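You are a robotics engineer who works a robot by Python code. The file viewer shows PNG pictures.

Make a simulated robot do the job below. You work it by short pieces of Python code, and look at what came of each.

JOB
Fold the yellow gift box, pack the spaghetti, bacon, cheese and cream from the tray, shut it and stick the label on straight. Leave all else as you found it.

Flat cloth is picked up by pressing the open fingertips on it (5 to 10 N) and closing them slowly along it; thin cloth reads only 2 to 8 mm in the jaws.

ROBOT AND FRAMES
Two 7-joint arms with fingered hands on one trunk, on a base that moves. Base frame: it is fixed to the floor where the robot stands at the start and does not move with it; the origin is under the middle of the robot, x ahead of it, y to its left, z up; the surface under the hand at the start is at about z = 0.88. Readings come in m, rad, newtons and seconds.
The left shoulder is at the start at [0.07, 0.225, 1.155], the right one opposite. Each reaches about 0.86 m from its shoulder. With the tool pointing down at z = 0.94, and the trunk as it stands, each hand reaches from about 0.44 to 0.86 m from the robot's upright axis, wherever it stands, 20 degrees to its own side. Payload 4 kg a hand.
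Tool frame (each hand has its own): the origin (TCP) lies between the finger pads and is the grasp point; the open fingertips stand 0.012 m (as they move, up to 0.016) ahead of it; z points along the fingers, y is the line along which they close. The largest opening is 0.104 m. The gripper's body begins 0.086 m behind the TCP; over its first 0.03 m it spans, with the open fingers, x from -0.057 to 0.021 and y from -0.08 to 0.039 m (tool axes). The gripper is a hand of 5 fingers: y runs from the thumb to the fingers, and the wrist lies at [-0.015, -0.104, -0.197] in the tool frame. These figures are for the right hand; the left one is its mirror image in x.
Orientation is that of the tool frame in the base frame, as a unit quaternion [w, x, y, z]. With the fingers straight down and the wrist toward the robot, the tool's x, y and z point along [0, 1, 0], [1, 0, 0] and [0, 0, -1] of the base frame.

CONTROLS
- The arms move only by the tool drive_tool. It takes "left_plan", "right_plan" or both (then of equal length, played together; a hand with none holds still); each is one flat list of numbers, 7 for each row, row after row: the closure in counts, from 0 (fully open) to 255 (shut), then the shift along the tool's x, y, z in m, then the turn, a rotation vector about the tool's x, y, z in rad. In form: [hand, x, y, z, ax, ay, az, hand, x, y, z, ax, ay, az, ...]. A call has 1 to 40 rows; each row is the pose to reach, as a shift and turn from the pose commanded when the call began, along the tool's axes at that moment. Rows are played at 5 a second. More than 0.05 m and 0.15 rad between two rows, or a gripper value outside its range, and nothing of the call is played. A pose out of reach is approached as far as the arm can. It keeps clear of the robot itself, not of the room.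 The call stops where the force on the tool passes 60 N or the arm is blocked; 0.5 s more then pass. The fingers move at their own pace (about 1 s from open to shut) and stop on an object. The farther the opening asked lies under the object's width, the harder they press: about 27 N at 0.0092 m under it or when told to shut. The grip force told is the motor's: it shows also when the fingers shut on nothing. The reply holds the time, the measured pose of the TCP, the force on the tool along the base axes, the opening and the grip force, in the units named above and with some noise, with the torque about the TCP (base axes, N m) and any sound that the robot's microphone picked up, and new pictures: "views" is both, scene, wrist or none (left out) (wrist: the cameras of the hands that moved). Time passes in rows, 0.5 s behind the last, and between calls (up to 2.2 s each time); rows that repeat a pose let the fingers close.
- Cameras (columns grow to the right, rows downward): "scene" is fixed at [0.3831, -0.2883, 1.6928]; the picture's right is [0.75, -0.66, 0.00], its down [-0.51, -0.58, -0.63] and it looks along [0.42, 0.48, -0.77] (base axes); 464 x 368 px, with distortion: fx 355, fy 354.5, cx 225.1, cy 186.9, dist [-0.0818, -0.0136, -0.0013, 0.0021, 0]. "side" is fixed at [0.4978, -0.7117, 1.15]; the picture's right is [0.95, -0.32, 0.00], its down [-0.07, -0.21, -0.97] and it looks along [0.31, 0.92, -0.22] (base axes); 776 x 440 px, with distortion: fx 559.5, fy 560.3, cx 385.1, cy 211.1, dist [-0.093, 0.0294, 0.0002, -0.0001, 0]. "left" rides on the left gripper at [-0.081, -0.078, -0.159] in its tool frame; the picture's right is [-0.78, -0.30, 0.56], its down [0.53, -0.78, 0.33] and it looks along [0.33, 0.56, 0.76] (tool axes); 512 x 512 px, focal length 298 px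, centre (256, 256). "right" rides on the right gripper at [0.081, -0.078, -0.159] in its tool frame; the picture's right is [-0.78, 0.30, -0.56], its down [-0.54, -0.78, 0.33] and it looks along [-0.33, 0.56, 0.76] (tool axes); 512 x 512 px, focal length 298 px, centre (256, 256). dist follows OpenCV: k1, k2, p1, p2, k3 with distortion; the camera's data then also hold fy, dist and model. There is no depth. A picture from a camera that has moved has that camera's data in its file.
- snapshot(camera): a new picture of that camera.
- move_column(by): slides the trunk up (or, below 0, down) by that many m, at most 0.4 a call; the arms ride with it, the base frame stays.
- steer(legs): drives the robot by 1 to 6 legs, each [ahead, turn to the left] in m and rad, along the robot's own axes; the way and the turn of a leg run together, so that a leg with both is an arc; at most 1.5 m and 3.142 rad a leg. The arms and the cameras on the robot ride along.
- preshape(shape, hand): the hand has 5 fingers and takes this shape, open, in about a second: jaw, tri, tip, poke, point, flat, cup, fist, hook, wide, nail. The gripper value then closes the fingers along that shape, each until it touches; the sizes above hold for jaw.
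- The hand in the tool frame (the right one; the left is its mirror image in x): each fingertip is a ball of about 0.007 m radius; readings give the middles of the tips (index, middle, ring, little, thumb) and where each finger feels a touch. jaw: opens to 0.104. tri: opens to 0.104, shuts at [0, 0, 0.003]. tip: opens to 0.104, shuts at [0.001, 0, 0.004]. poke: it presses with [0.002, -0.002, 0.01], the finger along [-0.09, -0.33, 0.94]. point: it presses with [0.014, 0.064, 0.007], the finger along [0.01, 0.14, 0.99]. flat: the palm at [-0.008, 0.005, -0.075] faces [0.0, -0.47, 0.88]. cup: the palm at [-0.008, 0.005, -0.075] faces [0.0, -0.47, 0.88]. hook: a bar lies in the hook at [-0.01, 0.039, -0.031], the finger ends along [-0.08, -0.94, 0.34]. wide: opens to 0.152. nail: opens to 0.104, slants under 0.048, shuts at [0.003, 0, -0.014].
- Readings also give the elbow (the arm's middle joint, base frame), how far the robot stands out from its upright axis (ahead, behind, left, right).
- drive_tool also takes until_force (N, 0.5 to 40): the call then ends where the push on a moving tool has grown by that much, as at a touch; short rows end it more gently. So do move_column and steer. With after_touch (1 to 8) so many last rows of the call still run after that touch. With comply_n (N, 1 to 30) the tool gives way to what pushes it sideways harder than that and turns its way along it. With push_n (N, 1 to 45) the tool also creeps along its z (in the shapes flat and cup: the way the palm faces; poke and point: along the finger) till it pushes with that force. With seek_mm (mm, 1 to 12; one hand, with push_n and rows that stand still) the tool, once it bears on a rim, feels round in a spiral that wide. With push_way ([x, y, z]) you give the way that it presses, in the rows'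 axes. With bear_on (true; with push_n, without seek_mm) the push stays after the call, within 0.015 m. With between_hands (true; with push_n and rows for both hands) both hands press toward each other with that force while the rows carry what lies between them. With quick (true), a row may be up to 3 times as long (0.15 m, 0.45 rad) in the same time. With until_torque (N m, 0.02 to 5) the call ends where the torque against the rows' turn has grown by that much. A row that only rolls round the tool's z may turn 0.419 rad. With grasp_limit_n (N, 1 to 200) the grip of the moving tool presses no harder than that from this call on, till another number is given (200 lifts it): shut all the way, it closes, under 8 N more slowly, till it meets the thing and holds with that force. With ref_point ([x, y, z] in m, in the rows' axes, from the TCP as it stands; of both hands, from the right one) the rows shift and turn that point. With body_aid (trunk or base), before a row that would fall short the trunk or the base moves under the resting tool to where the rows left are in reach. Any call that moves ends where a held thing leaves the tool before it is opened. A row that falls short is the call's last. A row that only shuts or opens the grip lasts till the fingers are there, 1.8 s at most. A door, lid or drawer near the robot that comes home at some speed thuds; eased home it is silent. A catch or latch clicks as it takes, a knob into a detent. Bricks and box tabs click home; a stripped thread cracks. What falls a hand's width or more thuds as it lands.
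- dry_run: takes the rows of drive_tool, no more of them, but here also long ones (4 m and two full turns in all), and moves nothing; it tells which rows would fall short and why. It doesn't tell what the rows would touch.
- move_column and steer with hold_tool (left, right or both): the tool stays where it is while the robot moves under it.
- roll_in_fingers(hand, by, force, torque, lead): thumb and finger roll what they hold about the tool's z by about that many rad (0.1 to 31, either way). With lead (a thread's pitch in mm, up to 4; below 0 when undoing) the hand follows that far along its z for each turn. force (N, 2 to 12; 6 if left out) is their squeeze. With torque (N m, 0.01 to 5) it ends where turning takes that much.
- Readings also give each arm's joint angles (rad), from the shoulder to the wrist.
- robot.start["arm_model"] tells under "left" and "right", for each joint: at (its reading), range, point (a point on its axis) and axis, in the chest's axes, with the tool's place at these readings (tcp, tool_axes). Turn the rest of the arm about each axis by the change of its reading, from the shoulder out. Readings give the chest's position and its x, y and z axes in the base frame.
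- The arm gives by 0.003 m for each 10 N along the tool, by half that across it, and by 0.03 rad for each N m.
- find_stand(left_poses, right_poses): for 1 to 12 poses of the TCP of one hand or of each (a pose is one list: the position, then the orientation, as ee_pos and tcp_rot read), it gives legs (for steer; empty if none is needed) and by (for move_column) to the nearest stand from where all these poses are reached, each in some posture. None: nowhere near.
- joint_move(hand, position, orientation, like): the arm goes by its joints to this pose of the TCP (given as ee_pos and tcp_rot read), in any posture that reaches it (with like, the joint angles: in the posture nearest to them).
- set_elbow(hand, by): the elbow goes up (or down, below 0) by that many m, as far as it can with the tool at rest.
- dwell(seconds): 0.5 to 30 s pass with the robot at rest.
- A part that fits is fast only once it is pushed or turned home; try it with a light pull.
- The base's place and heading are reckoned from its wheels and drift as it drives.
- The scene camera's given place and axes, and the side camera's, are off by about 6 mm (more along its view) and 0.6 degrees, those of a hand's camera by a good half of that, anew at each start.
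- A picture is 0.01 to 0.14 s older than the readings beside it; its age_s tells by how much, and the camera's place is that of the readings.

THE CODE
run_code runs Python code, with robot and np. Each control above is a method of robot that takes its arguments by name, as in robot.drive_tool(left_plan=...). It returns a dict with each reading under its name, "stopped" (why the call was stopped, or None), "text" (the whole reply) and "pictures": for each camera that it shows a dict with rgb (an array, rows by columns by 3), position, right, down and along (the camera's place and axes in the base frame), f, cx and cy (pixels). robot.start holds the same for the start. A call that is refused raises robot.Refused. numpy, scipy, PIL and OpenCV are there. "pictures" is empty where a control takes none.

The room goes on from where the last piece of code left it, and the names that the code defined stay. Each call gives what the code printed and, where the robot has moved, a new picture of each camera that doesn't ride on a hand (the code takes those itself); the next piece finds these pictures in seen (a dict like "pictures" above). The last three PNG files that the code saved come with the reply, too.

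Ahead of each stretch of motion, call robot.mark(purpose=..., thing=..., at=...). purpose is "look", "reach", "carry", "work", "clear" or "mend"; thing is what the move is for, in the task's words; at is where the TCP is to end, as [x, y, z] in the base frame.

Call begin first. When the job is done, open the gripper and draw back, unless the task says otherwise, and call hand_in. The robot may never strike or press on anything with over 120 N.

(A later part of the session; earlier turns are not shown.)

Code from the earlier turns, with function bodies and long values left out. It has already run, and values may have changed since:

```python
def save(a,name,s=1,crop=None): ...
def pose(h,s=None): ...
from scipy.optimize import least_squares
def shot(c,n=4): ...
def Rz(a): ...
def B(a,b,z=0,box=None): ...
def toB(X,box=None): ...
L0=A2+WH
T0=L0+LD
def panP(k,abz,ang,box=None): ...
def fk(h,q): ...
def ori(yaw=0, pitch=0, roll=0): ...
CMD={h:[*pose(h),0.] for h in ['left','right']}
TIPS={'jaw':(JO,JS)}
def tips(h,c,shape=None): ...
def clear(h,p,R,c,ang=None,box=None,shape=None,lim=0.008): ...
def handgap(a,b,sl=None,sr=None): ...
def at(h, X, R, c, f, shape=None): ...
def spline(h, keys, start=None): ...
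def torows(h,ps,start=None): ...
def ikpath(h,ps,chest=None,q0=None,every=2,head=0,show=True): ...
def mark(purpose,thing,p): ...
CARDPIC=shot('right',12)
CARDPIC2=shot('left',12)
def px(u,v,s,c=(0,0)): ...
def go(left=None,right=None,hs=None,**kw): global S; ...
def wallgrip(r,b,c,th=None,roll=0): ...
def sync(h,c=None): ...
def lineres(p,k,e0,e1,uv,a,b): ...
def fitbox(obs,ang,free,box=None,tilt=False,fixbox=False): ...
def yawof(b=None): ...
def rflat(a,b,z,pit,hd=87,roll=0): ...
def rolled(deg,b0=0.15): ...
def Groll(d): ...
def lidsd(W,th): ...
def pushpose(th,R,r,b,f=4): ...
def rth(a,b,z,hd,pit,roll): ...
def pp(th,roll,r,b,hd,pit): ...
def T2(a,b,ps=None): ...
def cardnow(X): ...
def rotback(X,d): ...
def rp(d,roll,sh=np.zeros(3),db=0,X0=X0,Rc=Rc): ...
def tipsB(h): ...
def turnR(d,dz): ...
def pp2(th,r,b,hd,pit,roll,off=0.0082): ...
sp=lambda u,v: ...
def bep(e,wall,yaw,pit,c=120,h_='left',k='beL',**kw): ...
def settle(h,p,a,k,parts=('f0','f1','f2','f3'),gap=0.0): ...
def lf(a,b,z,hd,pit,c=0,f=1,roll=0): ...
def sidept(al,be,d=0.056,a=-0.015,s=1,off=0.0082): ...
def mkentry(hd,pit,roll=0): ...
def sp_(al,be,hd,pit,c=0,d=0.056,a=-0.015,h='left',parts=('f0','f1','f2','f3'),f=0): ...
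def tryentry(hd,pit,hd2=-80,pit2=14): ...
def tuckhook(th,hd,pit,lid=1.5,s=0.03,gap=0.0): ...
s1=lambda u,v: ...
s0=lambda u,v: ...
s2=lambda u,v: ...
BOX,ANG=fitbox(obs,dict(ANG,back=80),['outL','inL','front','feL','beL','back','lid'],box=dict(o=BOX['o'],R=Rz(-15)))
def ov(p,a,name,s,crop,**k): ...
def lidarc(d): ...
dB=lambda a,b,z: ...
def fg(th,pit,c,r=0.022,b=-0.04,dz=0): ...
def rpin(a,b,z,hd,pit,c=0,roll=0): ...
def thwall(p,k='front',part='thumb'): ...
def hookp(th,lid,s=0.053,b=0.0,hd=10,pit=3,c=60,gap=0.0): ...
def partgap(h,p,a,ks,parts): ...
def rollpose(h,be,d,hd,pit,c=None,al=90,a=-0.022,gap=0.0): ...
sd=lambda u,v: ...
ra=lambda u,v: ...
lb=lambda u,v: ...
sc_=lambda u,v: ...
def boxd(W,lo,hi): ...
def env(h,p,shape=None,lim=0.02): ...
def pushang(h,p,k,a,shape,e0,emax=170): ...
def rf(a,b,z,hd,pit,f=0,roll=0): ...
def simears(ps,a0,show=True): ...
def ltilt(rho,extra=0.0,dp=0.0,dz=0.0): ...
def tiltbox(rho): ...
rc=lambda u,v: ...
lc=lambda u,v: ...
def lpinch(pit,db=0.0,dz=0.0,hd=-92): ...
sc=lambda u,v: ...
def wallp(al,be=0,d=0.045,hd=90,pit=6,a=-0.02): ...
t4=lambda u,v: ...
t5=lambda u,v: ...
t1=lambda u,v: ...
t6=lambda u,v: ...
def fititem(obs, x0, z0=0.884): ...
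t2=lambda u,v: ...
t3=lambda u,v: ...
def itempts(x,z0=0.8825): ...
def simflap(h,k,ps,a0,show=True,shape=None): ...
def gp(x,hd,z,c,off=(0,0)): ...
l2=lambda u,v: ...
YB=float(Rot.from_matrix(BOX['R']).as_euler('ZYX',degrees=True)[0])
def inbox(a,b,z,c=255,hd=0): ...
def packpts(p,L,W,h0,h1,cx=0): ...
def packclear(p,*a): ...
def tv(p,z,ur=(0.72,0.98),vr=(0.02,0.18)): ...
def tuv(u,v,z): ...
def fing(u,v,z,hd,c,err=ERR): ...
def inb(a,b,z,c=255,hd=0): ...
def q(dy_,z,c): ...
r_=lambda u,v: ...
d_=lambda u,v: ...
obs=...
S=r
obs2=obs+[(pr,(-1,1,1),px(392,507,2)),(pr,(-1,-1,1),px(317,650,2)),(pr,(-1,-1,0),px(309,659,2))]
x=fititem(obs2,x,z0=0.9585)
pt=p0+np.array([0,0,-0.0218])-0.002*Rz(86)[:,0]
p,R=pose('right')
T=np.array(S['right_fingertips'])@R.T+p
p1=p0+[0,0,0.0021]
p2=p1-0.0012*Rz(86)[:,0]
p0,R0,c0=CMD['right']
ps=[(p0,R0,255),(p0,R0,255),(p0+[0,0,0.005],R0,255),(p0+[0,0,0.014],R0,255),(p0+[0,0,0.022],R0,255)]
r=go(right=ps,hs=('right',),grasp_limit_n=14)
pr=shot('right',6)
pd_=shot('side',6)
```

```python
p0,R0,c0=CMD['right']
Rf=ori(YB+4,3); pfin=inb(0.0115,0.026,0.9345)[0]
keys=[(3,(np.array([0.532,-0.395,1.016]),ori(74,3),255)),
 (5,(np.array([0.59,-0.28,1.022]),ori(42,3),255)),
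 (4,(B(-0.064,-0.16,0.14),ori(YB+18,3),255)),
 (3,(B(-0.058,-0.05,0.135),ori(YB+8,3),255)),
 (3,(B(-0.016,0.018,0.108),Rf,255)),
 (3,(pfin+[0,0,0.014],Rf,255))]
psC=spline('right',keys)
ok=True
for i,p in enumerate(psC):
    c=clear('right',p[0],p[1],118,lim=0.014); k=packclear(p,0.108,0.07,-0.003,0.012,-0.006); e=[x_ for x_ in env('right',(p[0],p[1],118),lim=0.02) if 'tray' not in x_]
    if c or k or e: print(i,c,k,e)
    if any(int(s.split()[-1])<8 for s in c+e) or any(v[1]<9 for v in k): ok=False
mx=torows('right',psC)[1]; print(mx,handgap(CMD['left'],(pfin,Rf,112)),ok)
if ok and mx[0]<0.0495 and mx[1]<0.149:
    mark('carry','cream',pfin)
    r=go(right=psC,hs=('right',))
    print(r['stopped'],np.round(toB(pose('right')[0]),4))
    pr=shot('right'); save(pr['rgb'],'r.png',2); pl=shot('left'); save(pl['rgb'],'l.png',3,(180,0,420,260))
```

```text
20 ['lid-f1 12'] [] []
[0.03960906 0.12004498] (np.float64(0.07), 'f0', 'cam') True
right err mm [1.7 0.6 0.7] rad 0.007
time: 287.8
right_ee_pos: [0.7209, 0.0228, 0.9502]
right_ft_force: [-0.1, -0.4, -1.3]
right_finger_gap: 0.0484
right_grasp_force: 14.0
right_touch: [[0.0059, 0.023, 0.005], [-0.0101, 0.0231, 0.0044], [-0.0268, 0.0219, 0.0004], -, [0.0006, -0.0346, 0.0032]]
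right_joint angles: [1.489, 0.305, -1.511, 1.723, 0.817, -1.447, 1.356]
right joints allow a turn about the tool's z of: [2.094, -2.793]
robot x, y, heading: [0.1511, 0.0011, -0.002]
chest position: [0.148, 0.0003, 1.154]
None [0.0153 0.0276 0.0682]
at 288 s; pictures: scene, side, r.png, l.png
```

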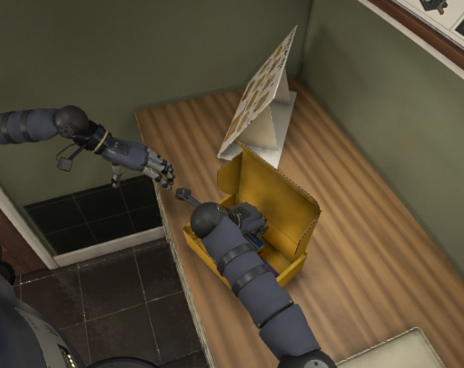

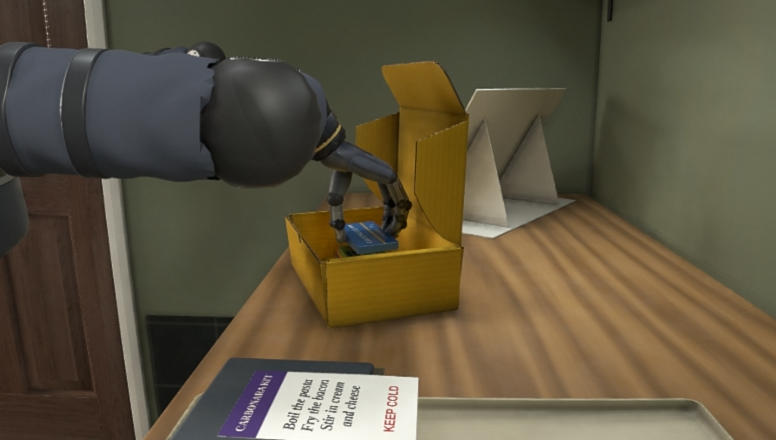

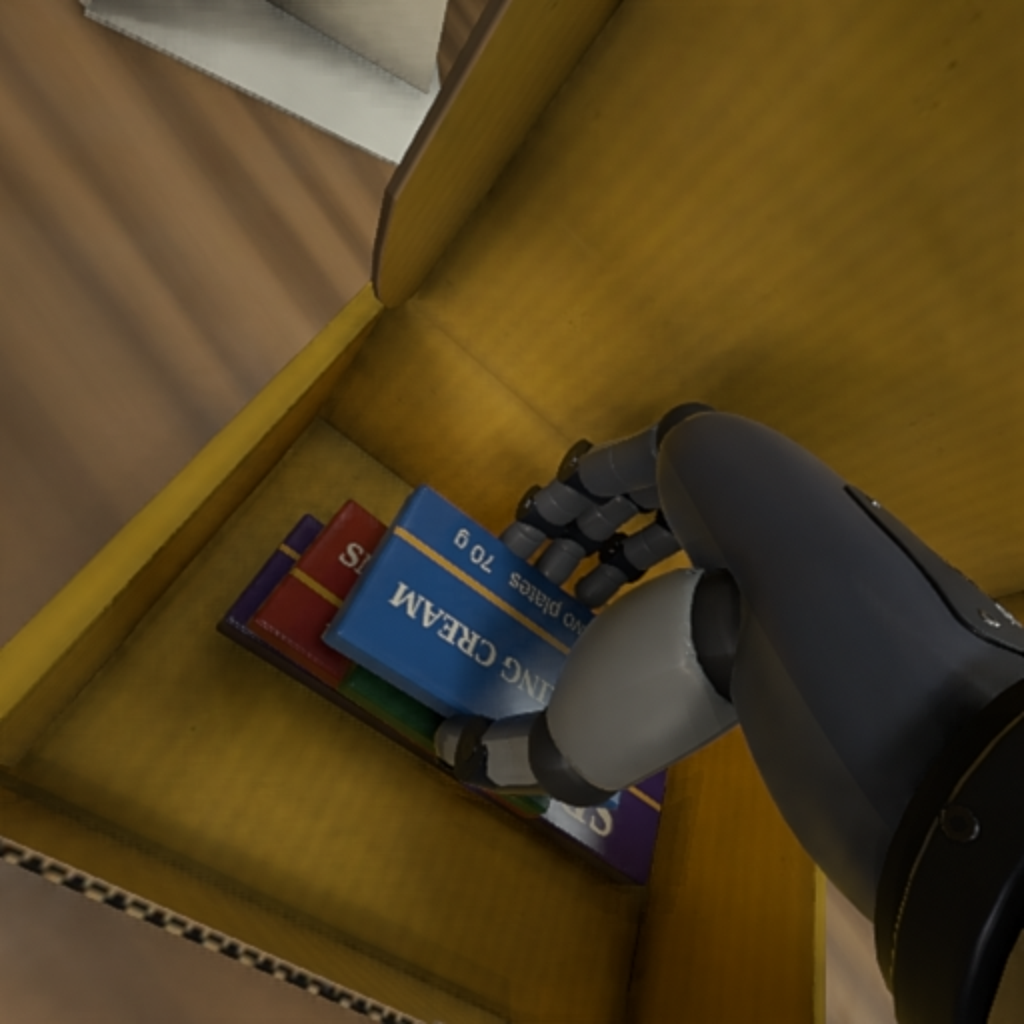

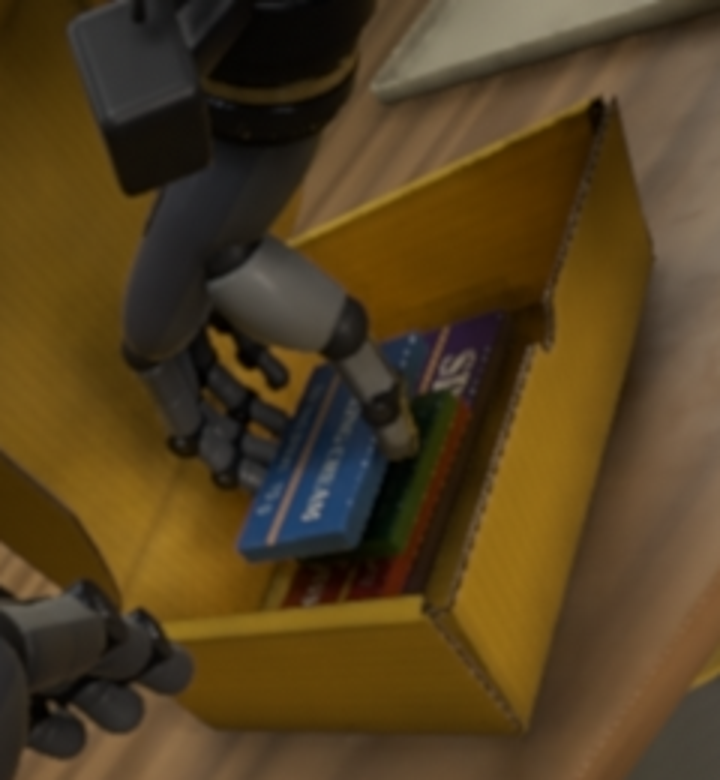

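```python
p0,R0,c0=CMD['right']
pt=p0+np.array([-0.004,-0.001,-0.0165])
mark('carry','cream',pt)
r=go(right=spline('right',[(3,(pt,R0,255))]),hs=('right',),until_force=3)
print(r['stopped'],np.round(toB(pose('right')[0]),4))
pl=shot('left'); save(pl['rgb'],'l.png',3,(180,0,420,260))
save(CARDPIC['rgb'],'c1.png',2); save(CARDPIC2['rgb'],'c2.png',2)
```

```text
right err mm [1.7 1.3 2.3] rad 0.006
right resynced
time: 289.3
right_ee_pos: [0.7169, 0.0225, 0.9353]
right_ft_force: [0.3, 0.4, 0.4]
right_finger_gap: 0.0485
right_grasp_force: 14.1
right_touch: [[0.0061, 0.0239, 0.0044], [-0.0102, 0.0232, 0.0037], [-0.0272, 0.0223, 0.0006], -, [0.0012, -0.0344, 0.0033]]
right_joint angles: [1.461, 0.311, -1.525, 1.733, 0.787, -1.438, 1.372]
right joints allow a turn about the tool's z of: [2.094, -2.793]
robot x, y, heading: [0.1511, 0.0011, -0.002]
chest position: [0.1478, 0.0003, 1.1539]
stopped in row 3 (right hand): the force on the tool changed by as much as was asked; the commanded pose now lies on the row's line, as far along as the tool got
stopped in row 3 (right hand): the force on the tool changed by as much as was asked; the commanded pose now lies on the row's line, as far along as the tool got [0.0113 0.0273 0.0533]
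at 289 s; pictures: scene, side, l.png, c1.png, c2.png
```

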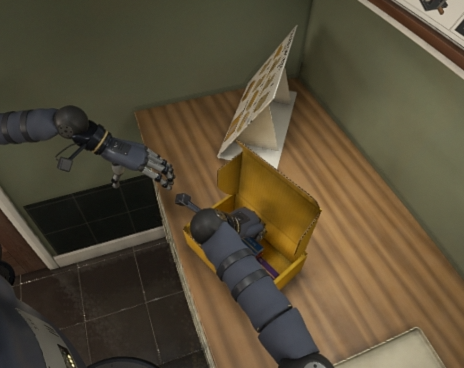

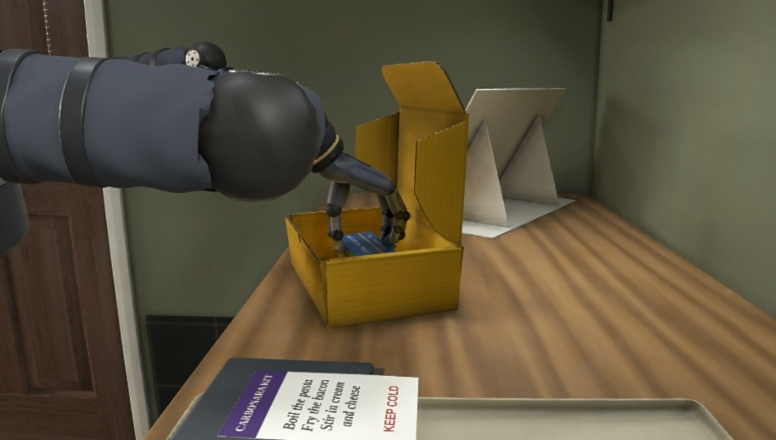

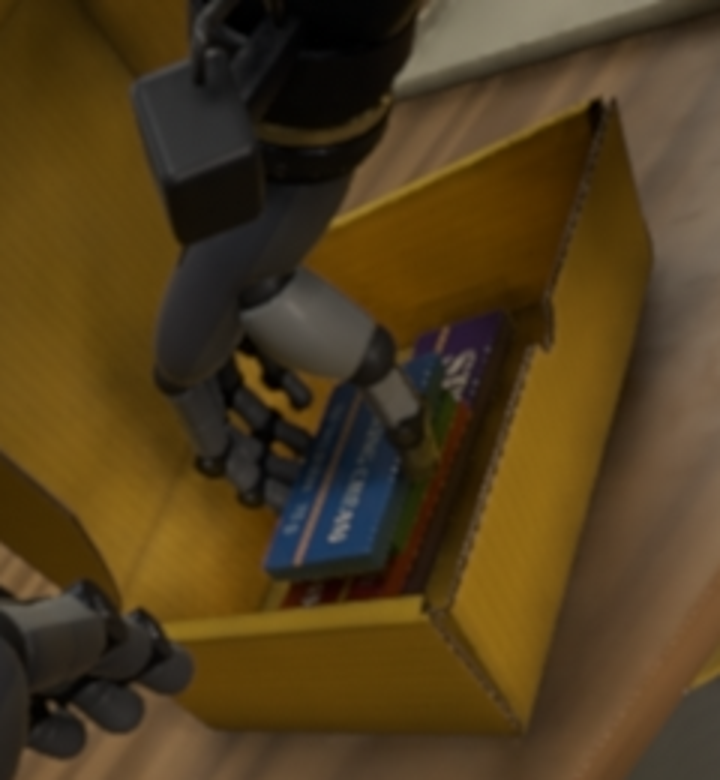

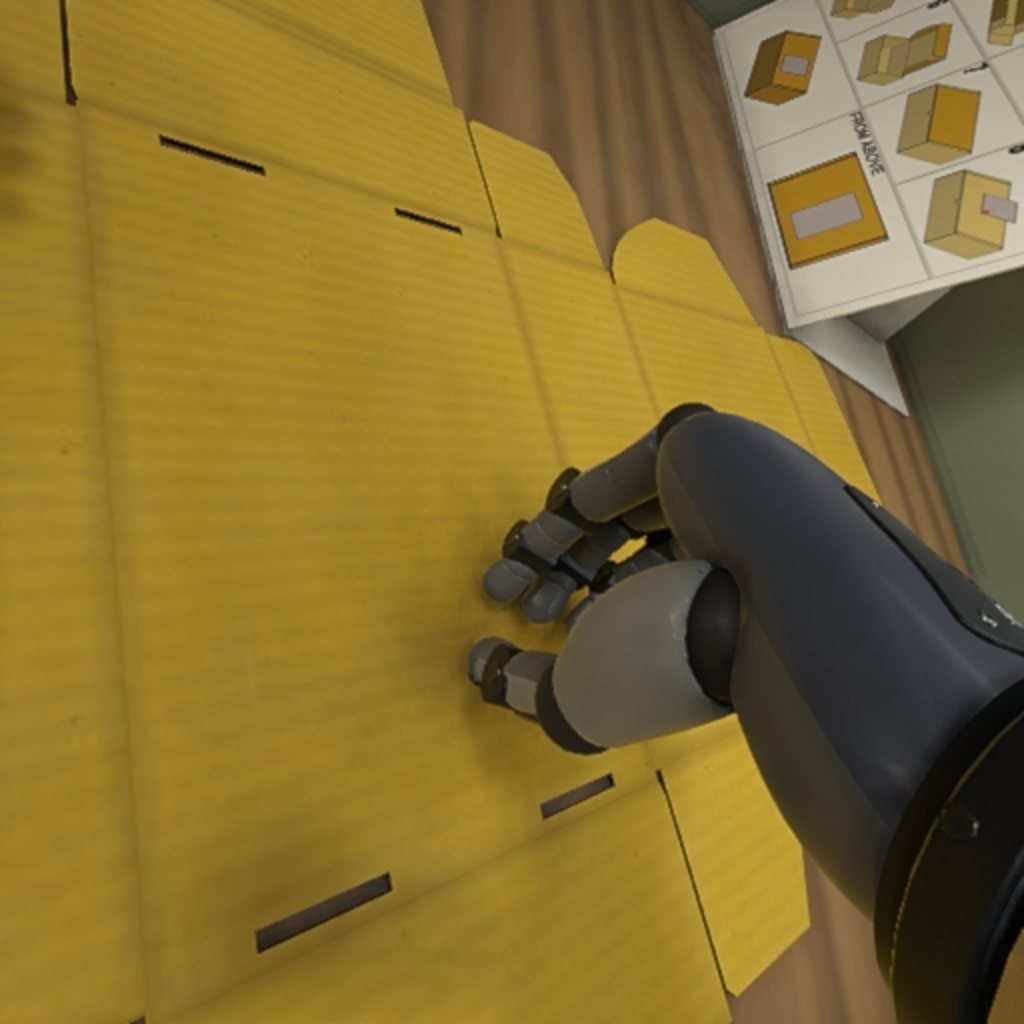

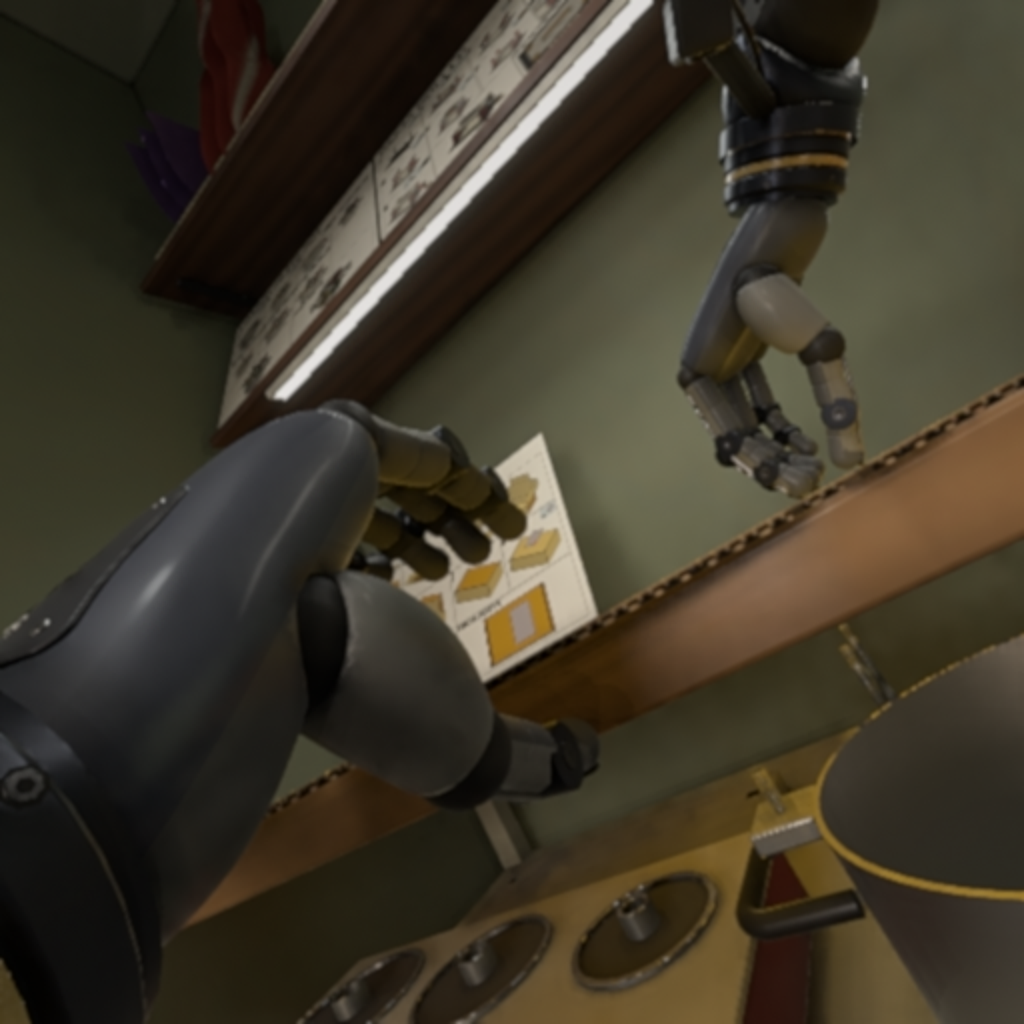

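```python
ps_=shot('scene',6); pd_=shot('side',6); pl=shot('left',6)
ov(ps_,ANG,'s.png',5,(170,130,340,320)); ov(pd_,ANG,'d.png',3.5,(270,50,490,340)); ov(pl,ANG,'l.png',3,(50,0,420,260))
print(T0,L0,TIPS['jaw'])
```

```text
0.3155 0.1585 (array([[ 0.006,  0.059,  0.003],
       [-0.011,  0.059,  0.004],
       [-0.028,  0.06 ,  0.   ],
       [-0.043,  0.057, -0.019],
       [ 0.   , -0.059,  0.002]]), array([[ 0.006,  0.007,  0.004],
       [-0.011,  0.007,  0.004],
       [-0.027,  0.008,  0.   ],
       [-0.042,  0.01 , -0.012],
       [ 0.   , -0.008,  0.003]]))
at 289 s; pictures: s.png, d.png, l.png
```

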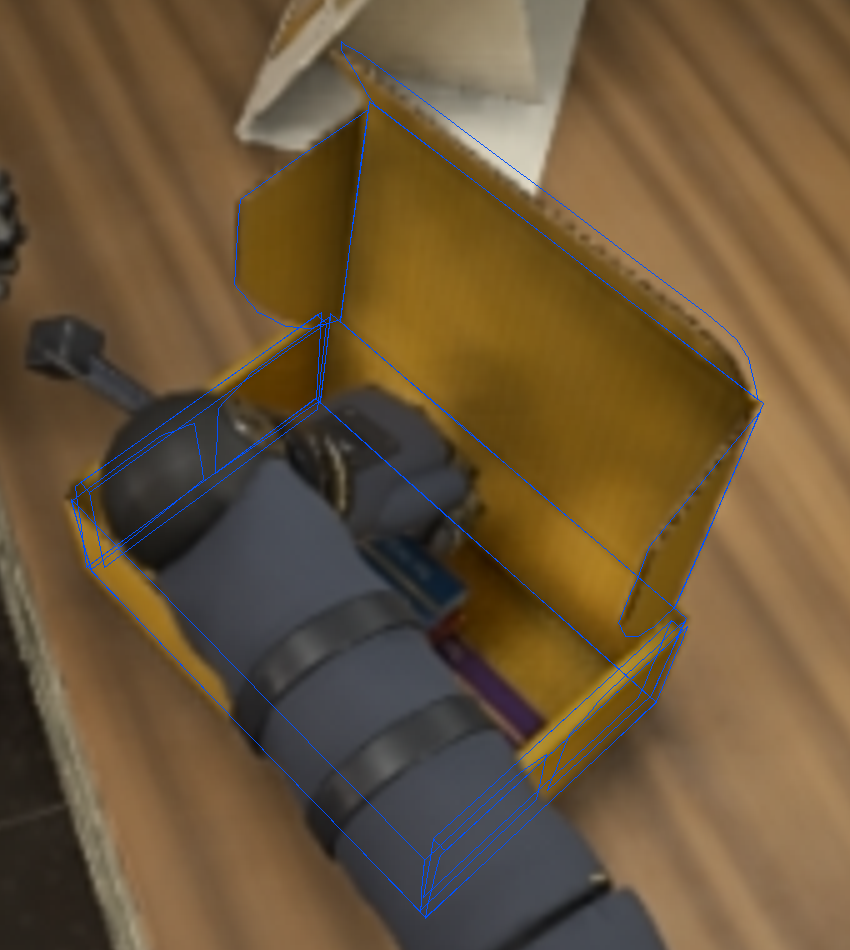

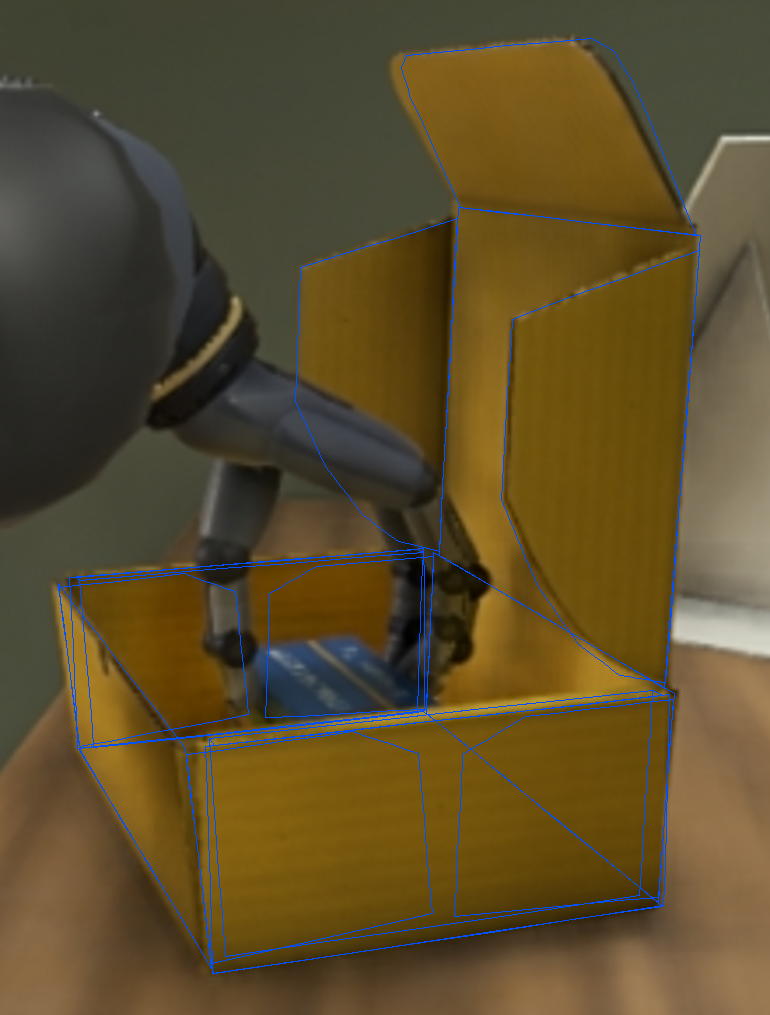

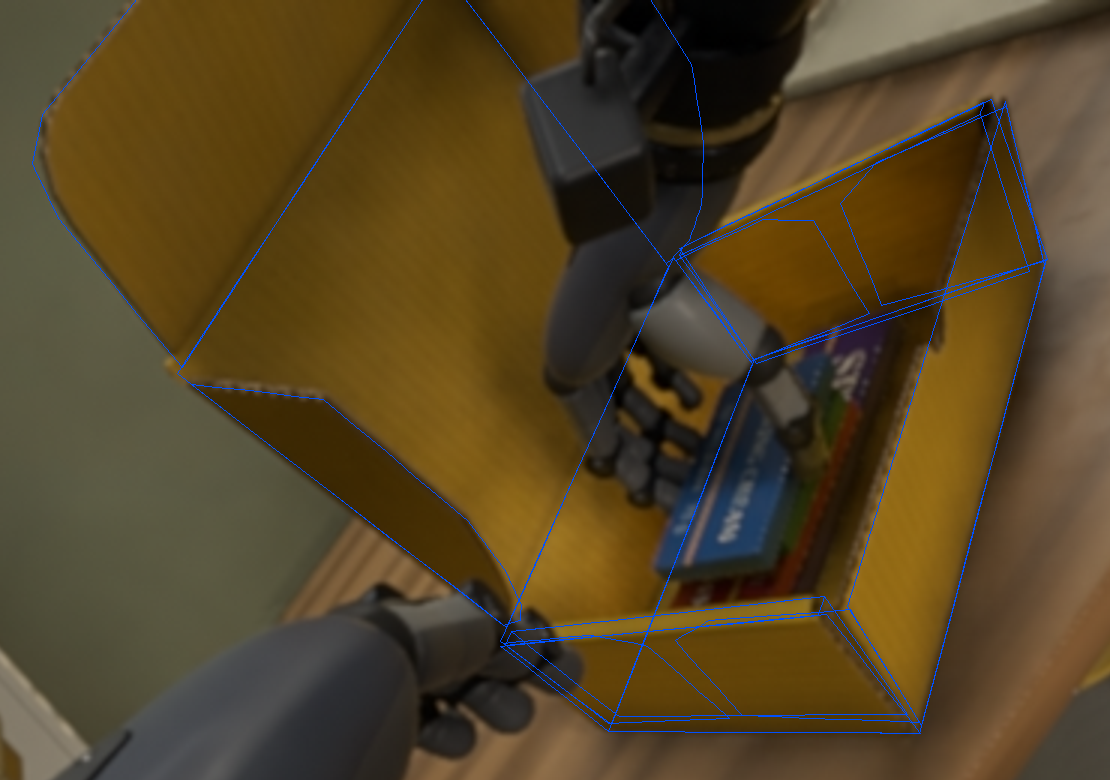

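```python
ANG['tuck']=31.0
def lidang(th,tau,back=88): return dict(ANG,back=back,lid=180-th-back,tuck=tau)
def onlid(th,tau,sig,b=-0.011,gap=0.0,back=88):
    a=lidang(th,tau,back)
    return panP('tuck' if sig>0 else 'lid',[T0+sig,b,-0.0086-gap],a)
def hook2(th,tau,sig,pit,c=100,hd=0,gap=0.0,back=88):
    return at('right',onlid(th,tau,sig,gap=gap,back=back),ori(YB+hd,pit),c,1,'jaw')
def cgrip(th,tau,d,s,back=88,gf=0.0,gt=0.0):
    F=toB(onlid(th,tau,-d,gap=gf,back=back)); T=toB(onlid(th,tau,s,gap=gt,back=back)); v=(F-T)[[0,2]]
    so=least_squares(lambda x:(lambda t,R:((R@(t[1]-t[4]))[[0,2]]-v)*1000)(tips('right',x[1],'jaw'),ori(0,x[0])),[10,100])
    pit,c=so.x; return at('right',B(*F),ori(YB,pit),c,1,'jaw'),pit,c
chk=[]
for th,tau,sig,pit in ((93,31,0.04,12),(80,35,0.04,9),(65,38,0.03,4),(50,38,0.018,-3),(38,34,0.006,-10)):
    p=hook2(th,tau,sig,pit); chk.append(p)
    print(th,np.round(toB(p[0]),3),clear('right',*p,ang=lidang(th,tau),lim=0.012))
for th,tau,d,s in ((35,31,0.002,0.068),(34,36,0.015,0.062),(34,50,0.03,0.056),(35,70,0.04,0.052),(35,88,0.045,0.05),(34,100,0.045,0.048),(27,101,0.045,0.046),(21,100,0.045,0.042)):
    p,pit,c=cgrip(th,tau,d,s); chk.append(p); a=lidang(th,tau)
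    print(th,tau,'pit %.0f c %.0f'%(pit,c),np.round(toB(p[0]),3),'tip',np.round(toB(panP('tuck',[0.3875,0,0],a)),3),clear('right',*p,ang=a,lim=0.008))
ikpath('right',chk,every=1)
```

```text
93 [ 0.043 -0.     0.269] ['tuck-f1 1']
80 [-0.004 -0.     0.264] ['tuck-f1 1']
65 [-0.044 -0.     0.242] ['tuck-f1 1']
50 [-0.071 -0.     0.215] ['lid-f1 12', 'tuck-f1 1']
38 [-0.082 -0.     0.193] ['lid-f1 2', 'tuck-f1 1']
35 31 pit -5 c 109 [-0.074 -0.     0.18 ] tip [-0.116  0.     0.172] ['lid-f1 1', 'tuck-thumb 1']
34 36 pit -4 c 94 [-0.068 -0.     0.17 ] tip [-0.118 -0.     0.162] ['lid-f1 1', 'tuck-thumb 1']
34 50 pit -1 c 79 [-0.059 -0.     0.159] tip [-0.115 -0.     0.145] ['lid-f1 1', 'tuck-thumb 1']
35 70 pit 6 c 80 [-0.049 -0.     0.151] tip [-0.103 -0.     0.126] ['lid-f1 1', 'tuck-thumb 1']
35 88 pit 13 c 93 [-0.043 -0.     0.143] tip [-0.088 -0.     0.11 ] ['lid-f1 1', 'tuck-thumb 1']
34 100 pit 19 c 111 [-0.039 -0.     0.139] tip [-0.075 -0.     0.099] ['lid-f1 1', 'tuck-thumb 1']
27 101 pit 25 c 116 [-0.045 -0.     0.124] tip [-0.076 -0.     0.079] ['lid-f1 1', 'tuck-thumb 1']
21 100 pit 28 c 121 [-0.049 -0.     0.112] tip [-0.076  0.     0.063] ['lid-f1 1', 'tuck-thumb 1']
0 [ 1.83  0.32 -1.38  1.63  1.01 -1.58  1.24] e0 a0 elb [ 0.53 -0.31  1.24]
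1 [ 1.91  0.36 -1.44  1.76  1.14 -1.61  1.35] e0 a0 elb [ 0.52 -0.32  1.26]
2 [ 1.95  0.38 -1.48  1.85  1.26 -1.61  1.45] e0 a0 elb [ 0.51 -0.33  1.27]
3 [ 1.96  0.38 -1.53  1.88  1.38 -1.59  1.49] e0 a0 elb [ 0.51 -0.33  1.27]
4 [ 1.95  0.38 -1.58  1.86  1.48 -1.55  1.47] e0 a0 elb [ 0.51 -0.33  1.27]
5 [ 1.96  0.39 -1.64  1.92  1.38 -1.5   1.54] e0 a0 elb [ 0.51 -0.33  1.27]
6 [ 1.96  0.38 -1.66  1.91  1.36 -1.47  1.54] e0 a0 elb [ 0.51 -0.33  1.27]
7 [ 1.94  0.38 -1.7   1.94  1.26 -1.45  1.59] e0 a0 elb [ 0.51 -0.33  1.27]
8 [ 1.93  0.38 -1.73  2.    1.11 -1.45  1.67] e0 a0 elb [ 0.51 -0.33  1.26]
9 [ 1.9   0.37 -1.77  2.06  0.95 -1.47  1.76] e0 a0 elb [ 0.52 -0.33  1.25]
10 [ 1.87  0.36 -1.8   2.11  0.79 -1.52  1.83] e0 a0 elb [ 0.52 -0.32  1.24]
11 [ 1.81  0.34 -1.85  2.18  0.6  -1.61  1.92] e0 a0 elb [ 0.53 -0.32  1.23]
12 [ 1.76  0.33 -1.87  2.2   0.5  -1.67  1.95] e0 a0 elb [ 0.53 -0.31  1.21]
at 289 s; pictures: none, as the robot has not moved
```

```python
p0,R0,c0=CMD['right']
PH=hook2(93,31,0.04,12,gap=0.006)
keys=[(3,(B(-0.008,0.024,0.10),ori(YB+3,3),98)),
 (3,(B(-0.04,0.016,0.20),ori(YB+1,6),100)),
 (3,(B(-0.035,0.006,0.30),ori(YB,10),100)),
 (2,(B(0.008,0.001,0.322),ori(YB,12),100)),
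 (2,(B(0.046,0,0.306),ori(YB,12),100)),
 (2,PH)]
psH=[(p0,R0,98),(p0,R0,98)]+spline('right',keys,start=(p0,R0,98))
for i,p in enumerate(psH):
    print(i,np.round(toB(p[0]),3),clear('right',*p,lim=0.016),handgap(CMD['left'],p)[0])
print(torows('right',psH)[1])
```

```text
0 [0.011 0.027 0.053] ['back-f1 15', 'lid-f1 12'] 0.071
1 [0.011 0.027 0.053] ['back-f1 15', 'lid-f1 12'] 0.071
2 [0.007 0.027 0.061] ['lid-f1 16'] 0.073
3 [0.    0.026 0.079] [] 0.079
4 [-0.008  0.024  0.1  ] [] 0.089
5 [-0.02   0.022  0.128] [] 0.108
6 [-0.033  0.019  0.164] [] 0.136
7 [-0.04   0.016  0.2  ] [] 0.163
8 [-0.039  0.013  0.237] [] 0.182
9 [-0.038  0.009  0.274] [] 0.193
10 [-0.035  0.006  0.3  ] [] 0.205
11 [-0.018  0.003  0.315] [] 0.215
12 [0.008 0.001 0.322] [] 0.223
13 [0.032 0.    0.317] [] 0.227
14 [0.046 0.    0.306] [] 0.227
15 [ 0.047 -0.     0.288] ['tuck-f1 11'] 0.221
16 [ 0.048 -0.     0.272] ['tuck-f1 4'] 0.214
[0.03861064 0.02567569]
at 289 s; pictures: none, as the robot has not moved
```

```python
mark('reach','lid of the yellow gift box',PH[0])
r=go(right=psH,hs=('right',)); print(r['stopped'],np.round(toB(pose('right')[0]),4))
def look3(a=None,sc=(170,130,340,320)):
    global ps_,pd_,pl
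    ps_=shot('scene',5); pd_=shot('side',5); pl=shot('left',5); a=a or ANG
    ov(ps_,a,'s.png',5,sc); ov(pd_,a,'d.png',3.5,(230,20,500,340)); ov(pl,a,'l.png',2.8,(50,0,420,280))
look3()
```

```text
right err mm [-1.  -0.  -1.2] rad 0.007
time: 293.8
right_ee_pos: [0.7529, -0.0044, 1.1526]
right_ft_force: [0.4, 0.7, 0.2]
right_finger_gap: 0.0641
right_grasp_force: 0.1
right_joint angles: [1.824, 0.309, -1.368, 1.607, 1.002, -1.585, 1.225]
right joints allow a turn about the tool's z of: [1.571, -2.443]
robot x, y, heading: [0.1511, 0.0011, -0.002]
chest position: [0.1481, 0.0003, 1.1538]
None [0.047  0.     0.2706]
at 294 s; pictures: scene, side, s.png, d.png, l.png
```

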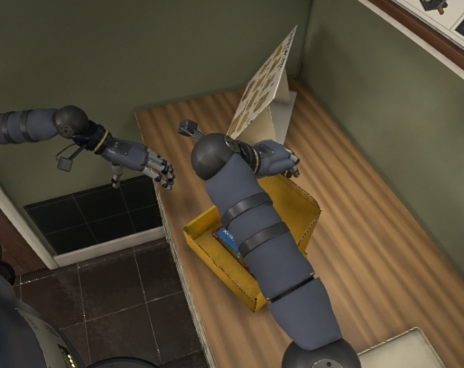

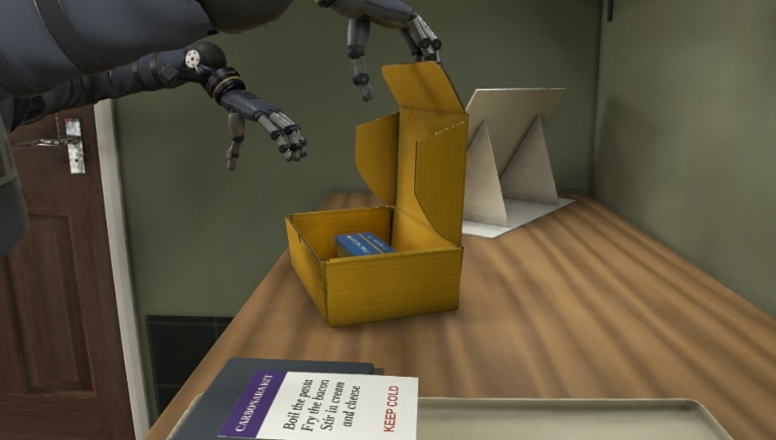

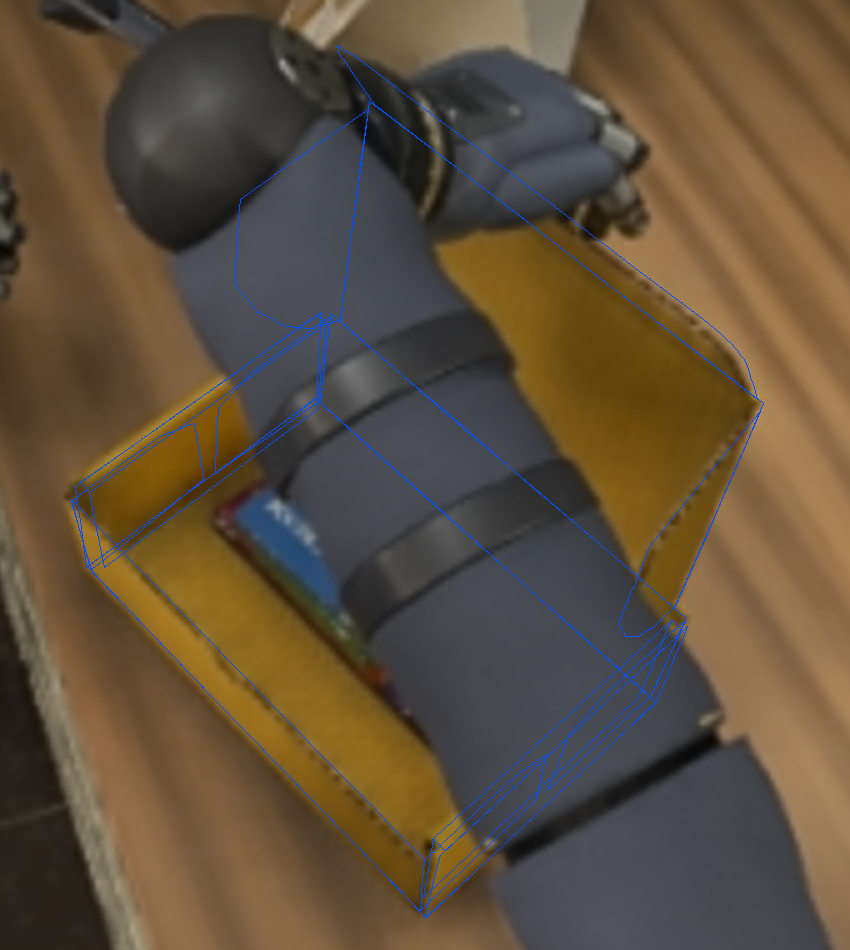

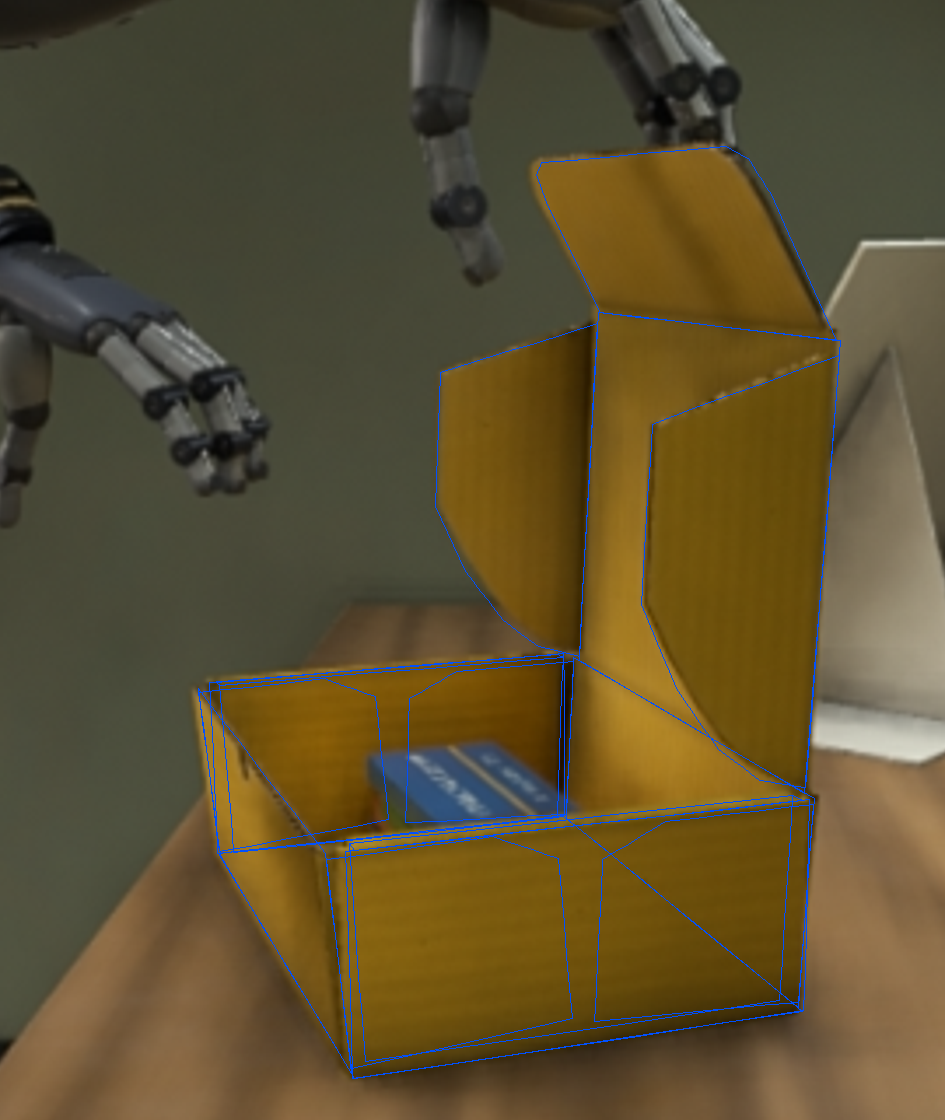

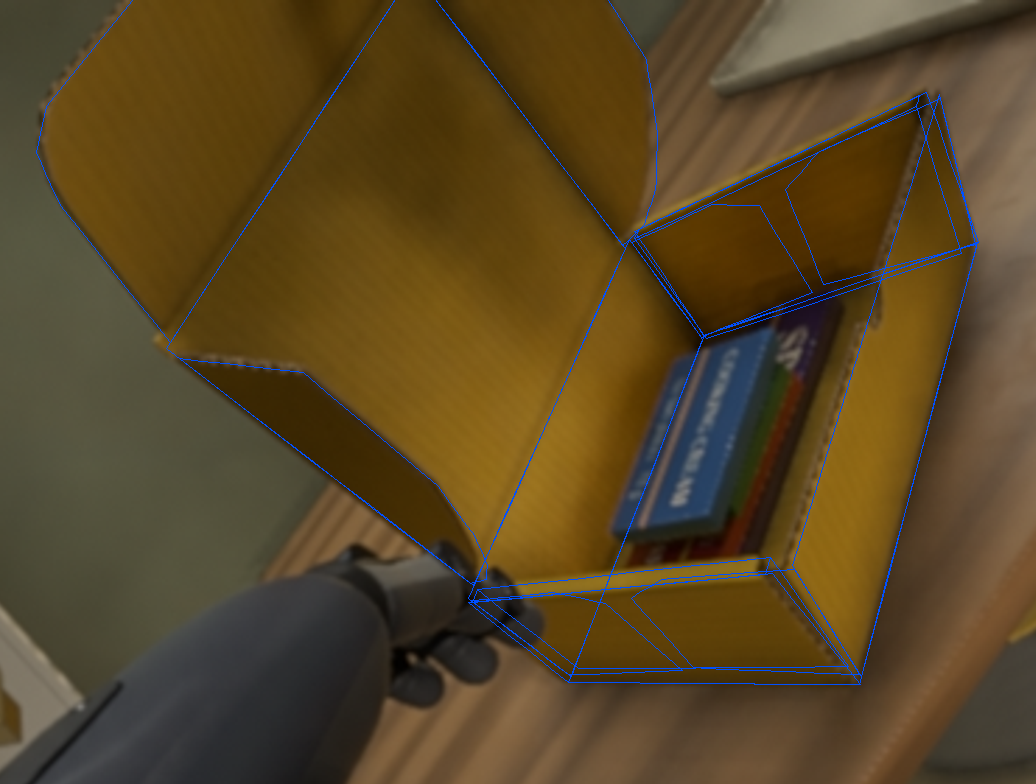

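```python
ps=spline('right',[(2,hook2(91,32,0.04,11.5)),(4,hook2(76,36,0.037,8))])
mark('work','lid of the yellow gift box',ps[-1][0])
r=go(right=ps,hs=('right',)); print(r['stopped'],np.round(toB(pose('right')[0]),4))
look3(lidang(76,36))
```

```text
right err mm [-1.4  0.1 -0.4] rad 0.006
time: 295.4
right_ee_pos: [0.6892, -0.005, 1.1398]
right_ft_force: [0.8, -0.6, 1.3]
right_finger_gap: 0.0641
right_grasp_force: 0.0
right_touch: [[0.0063, 0.0344, 0.0071], [-0.0105, 0.0337, 0.0083], -, -, -]
right_joint angles: [1.813, 0.344, -1.323, 1.798, 1.082, -1.716, 1.34]
right joints allow a turn about the tool's z of: [1.92, -2.793]
robot x, y, heading: [0.1511, 0.0011, -0.002]
chest position: [0.1479, 0.0004, 1.1538]
None [-1.670e-02  1.000e-04  2.578e-01]
at 295 s; pictures: scene, side, s.png, d.png, l.png
```

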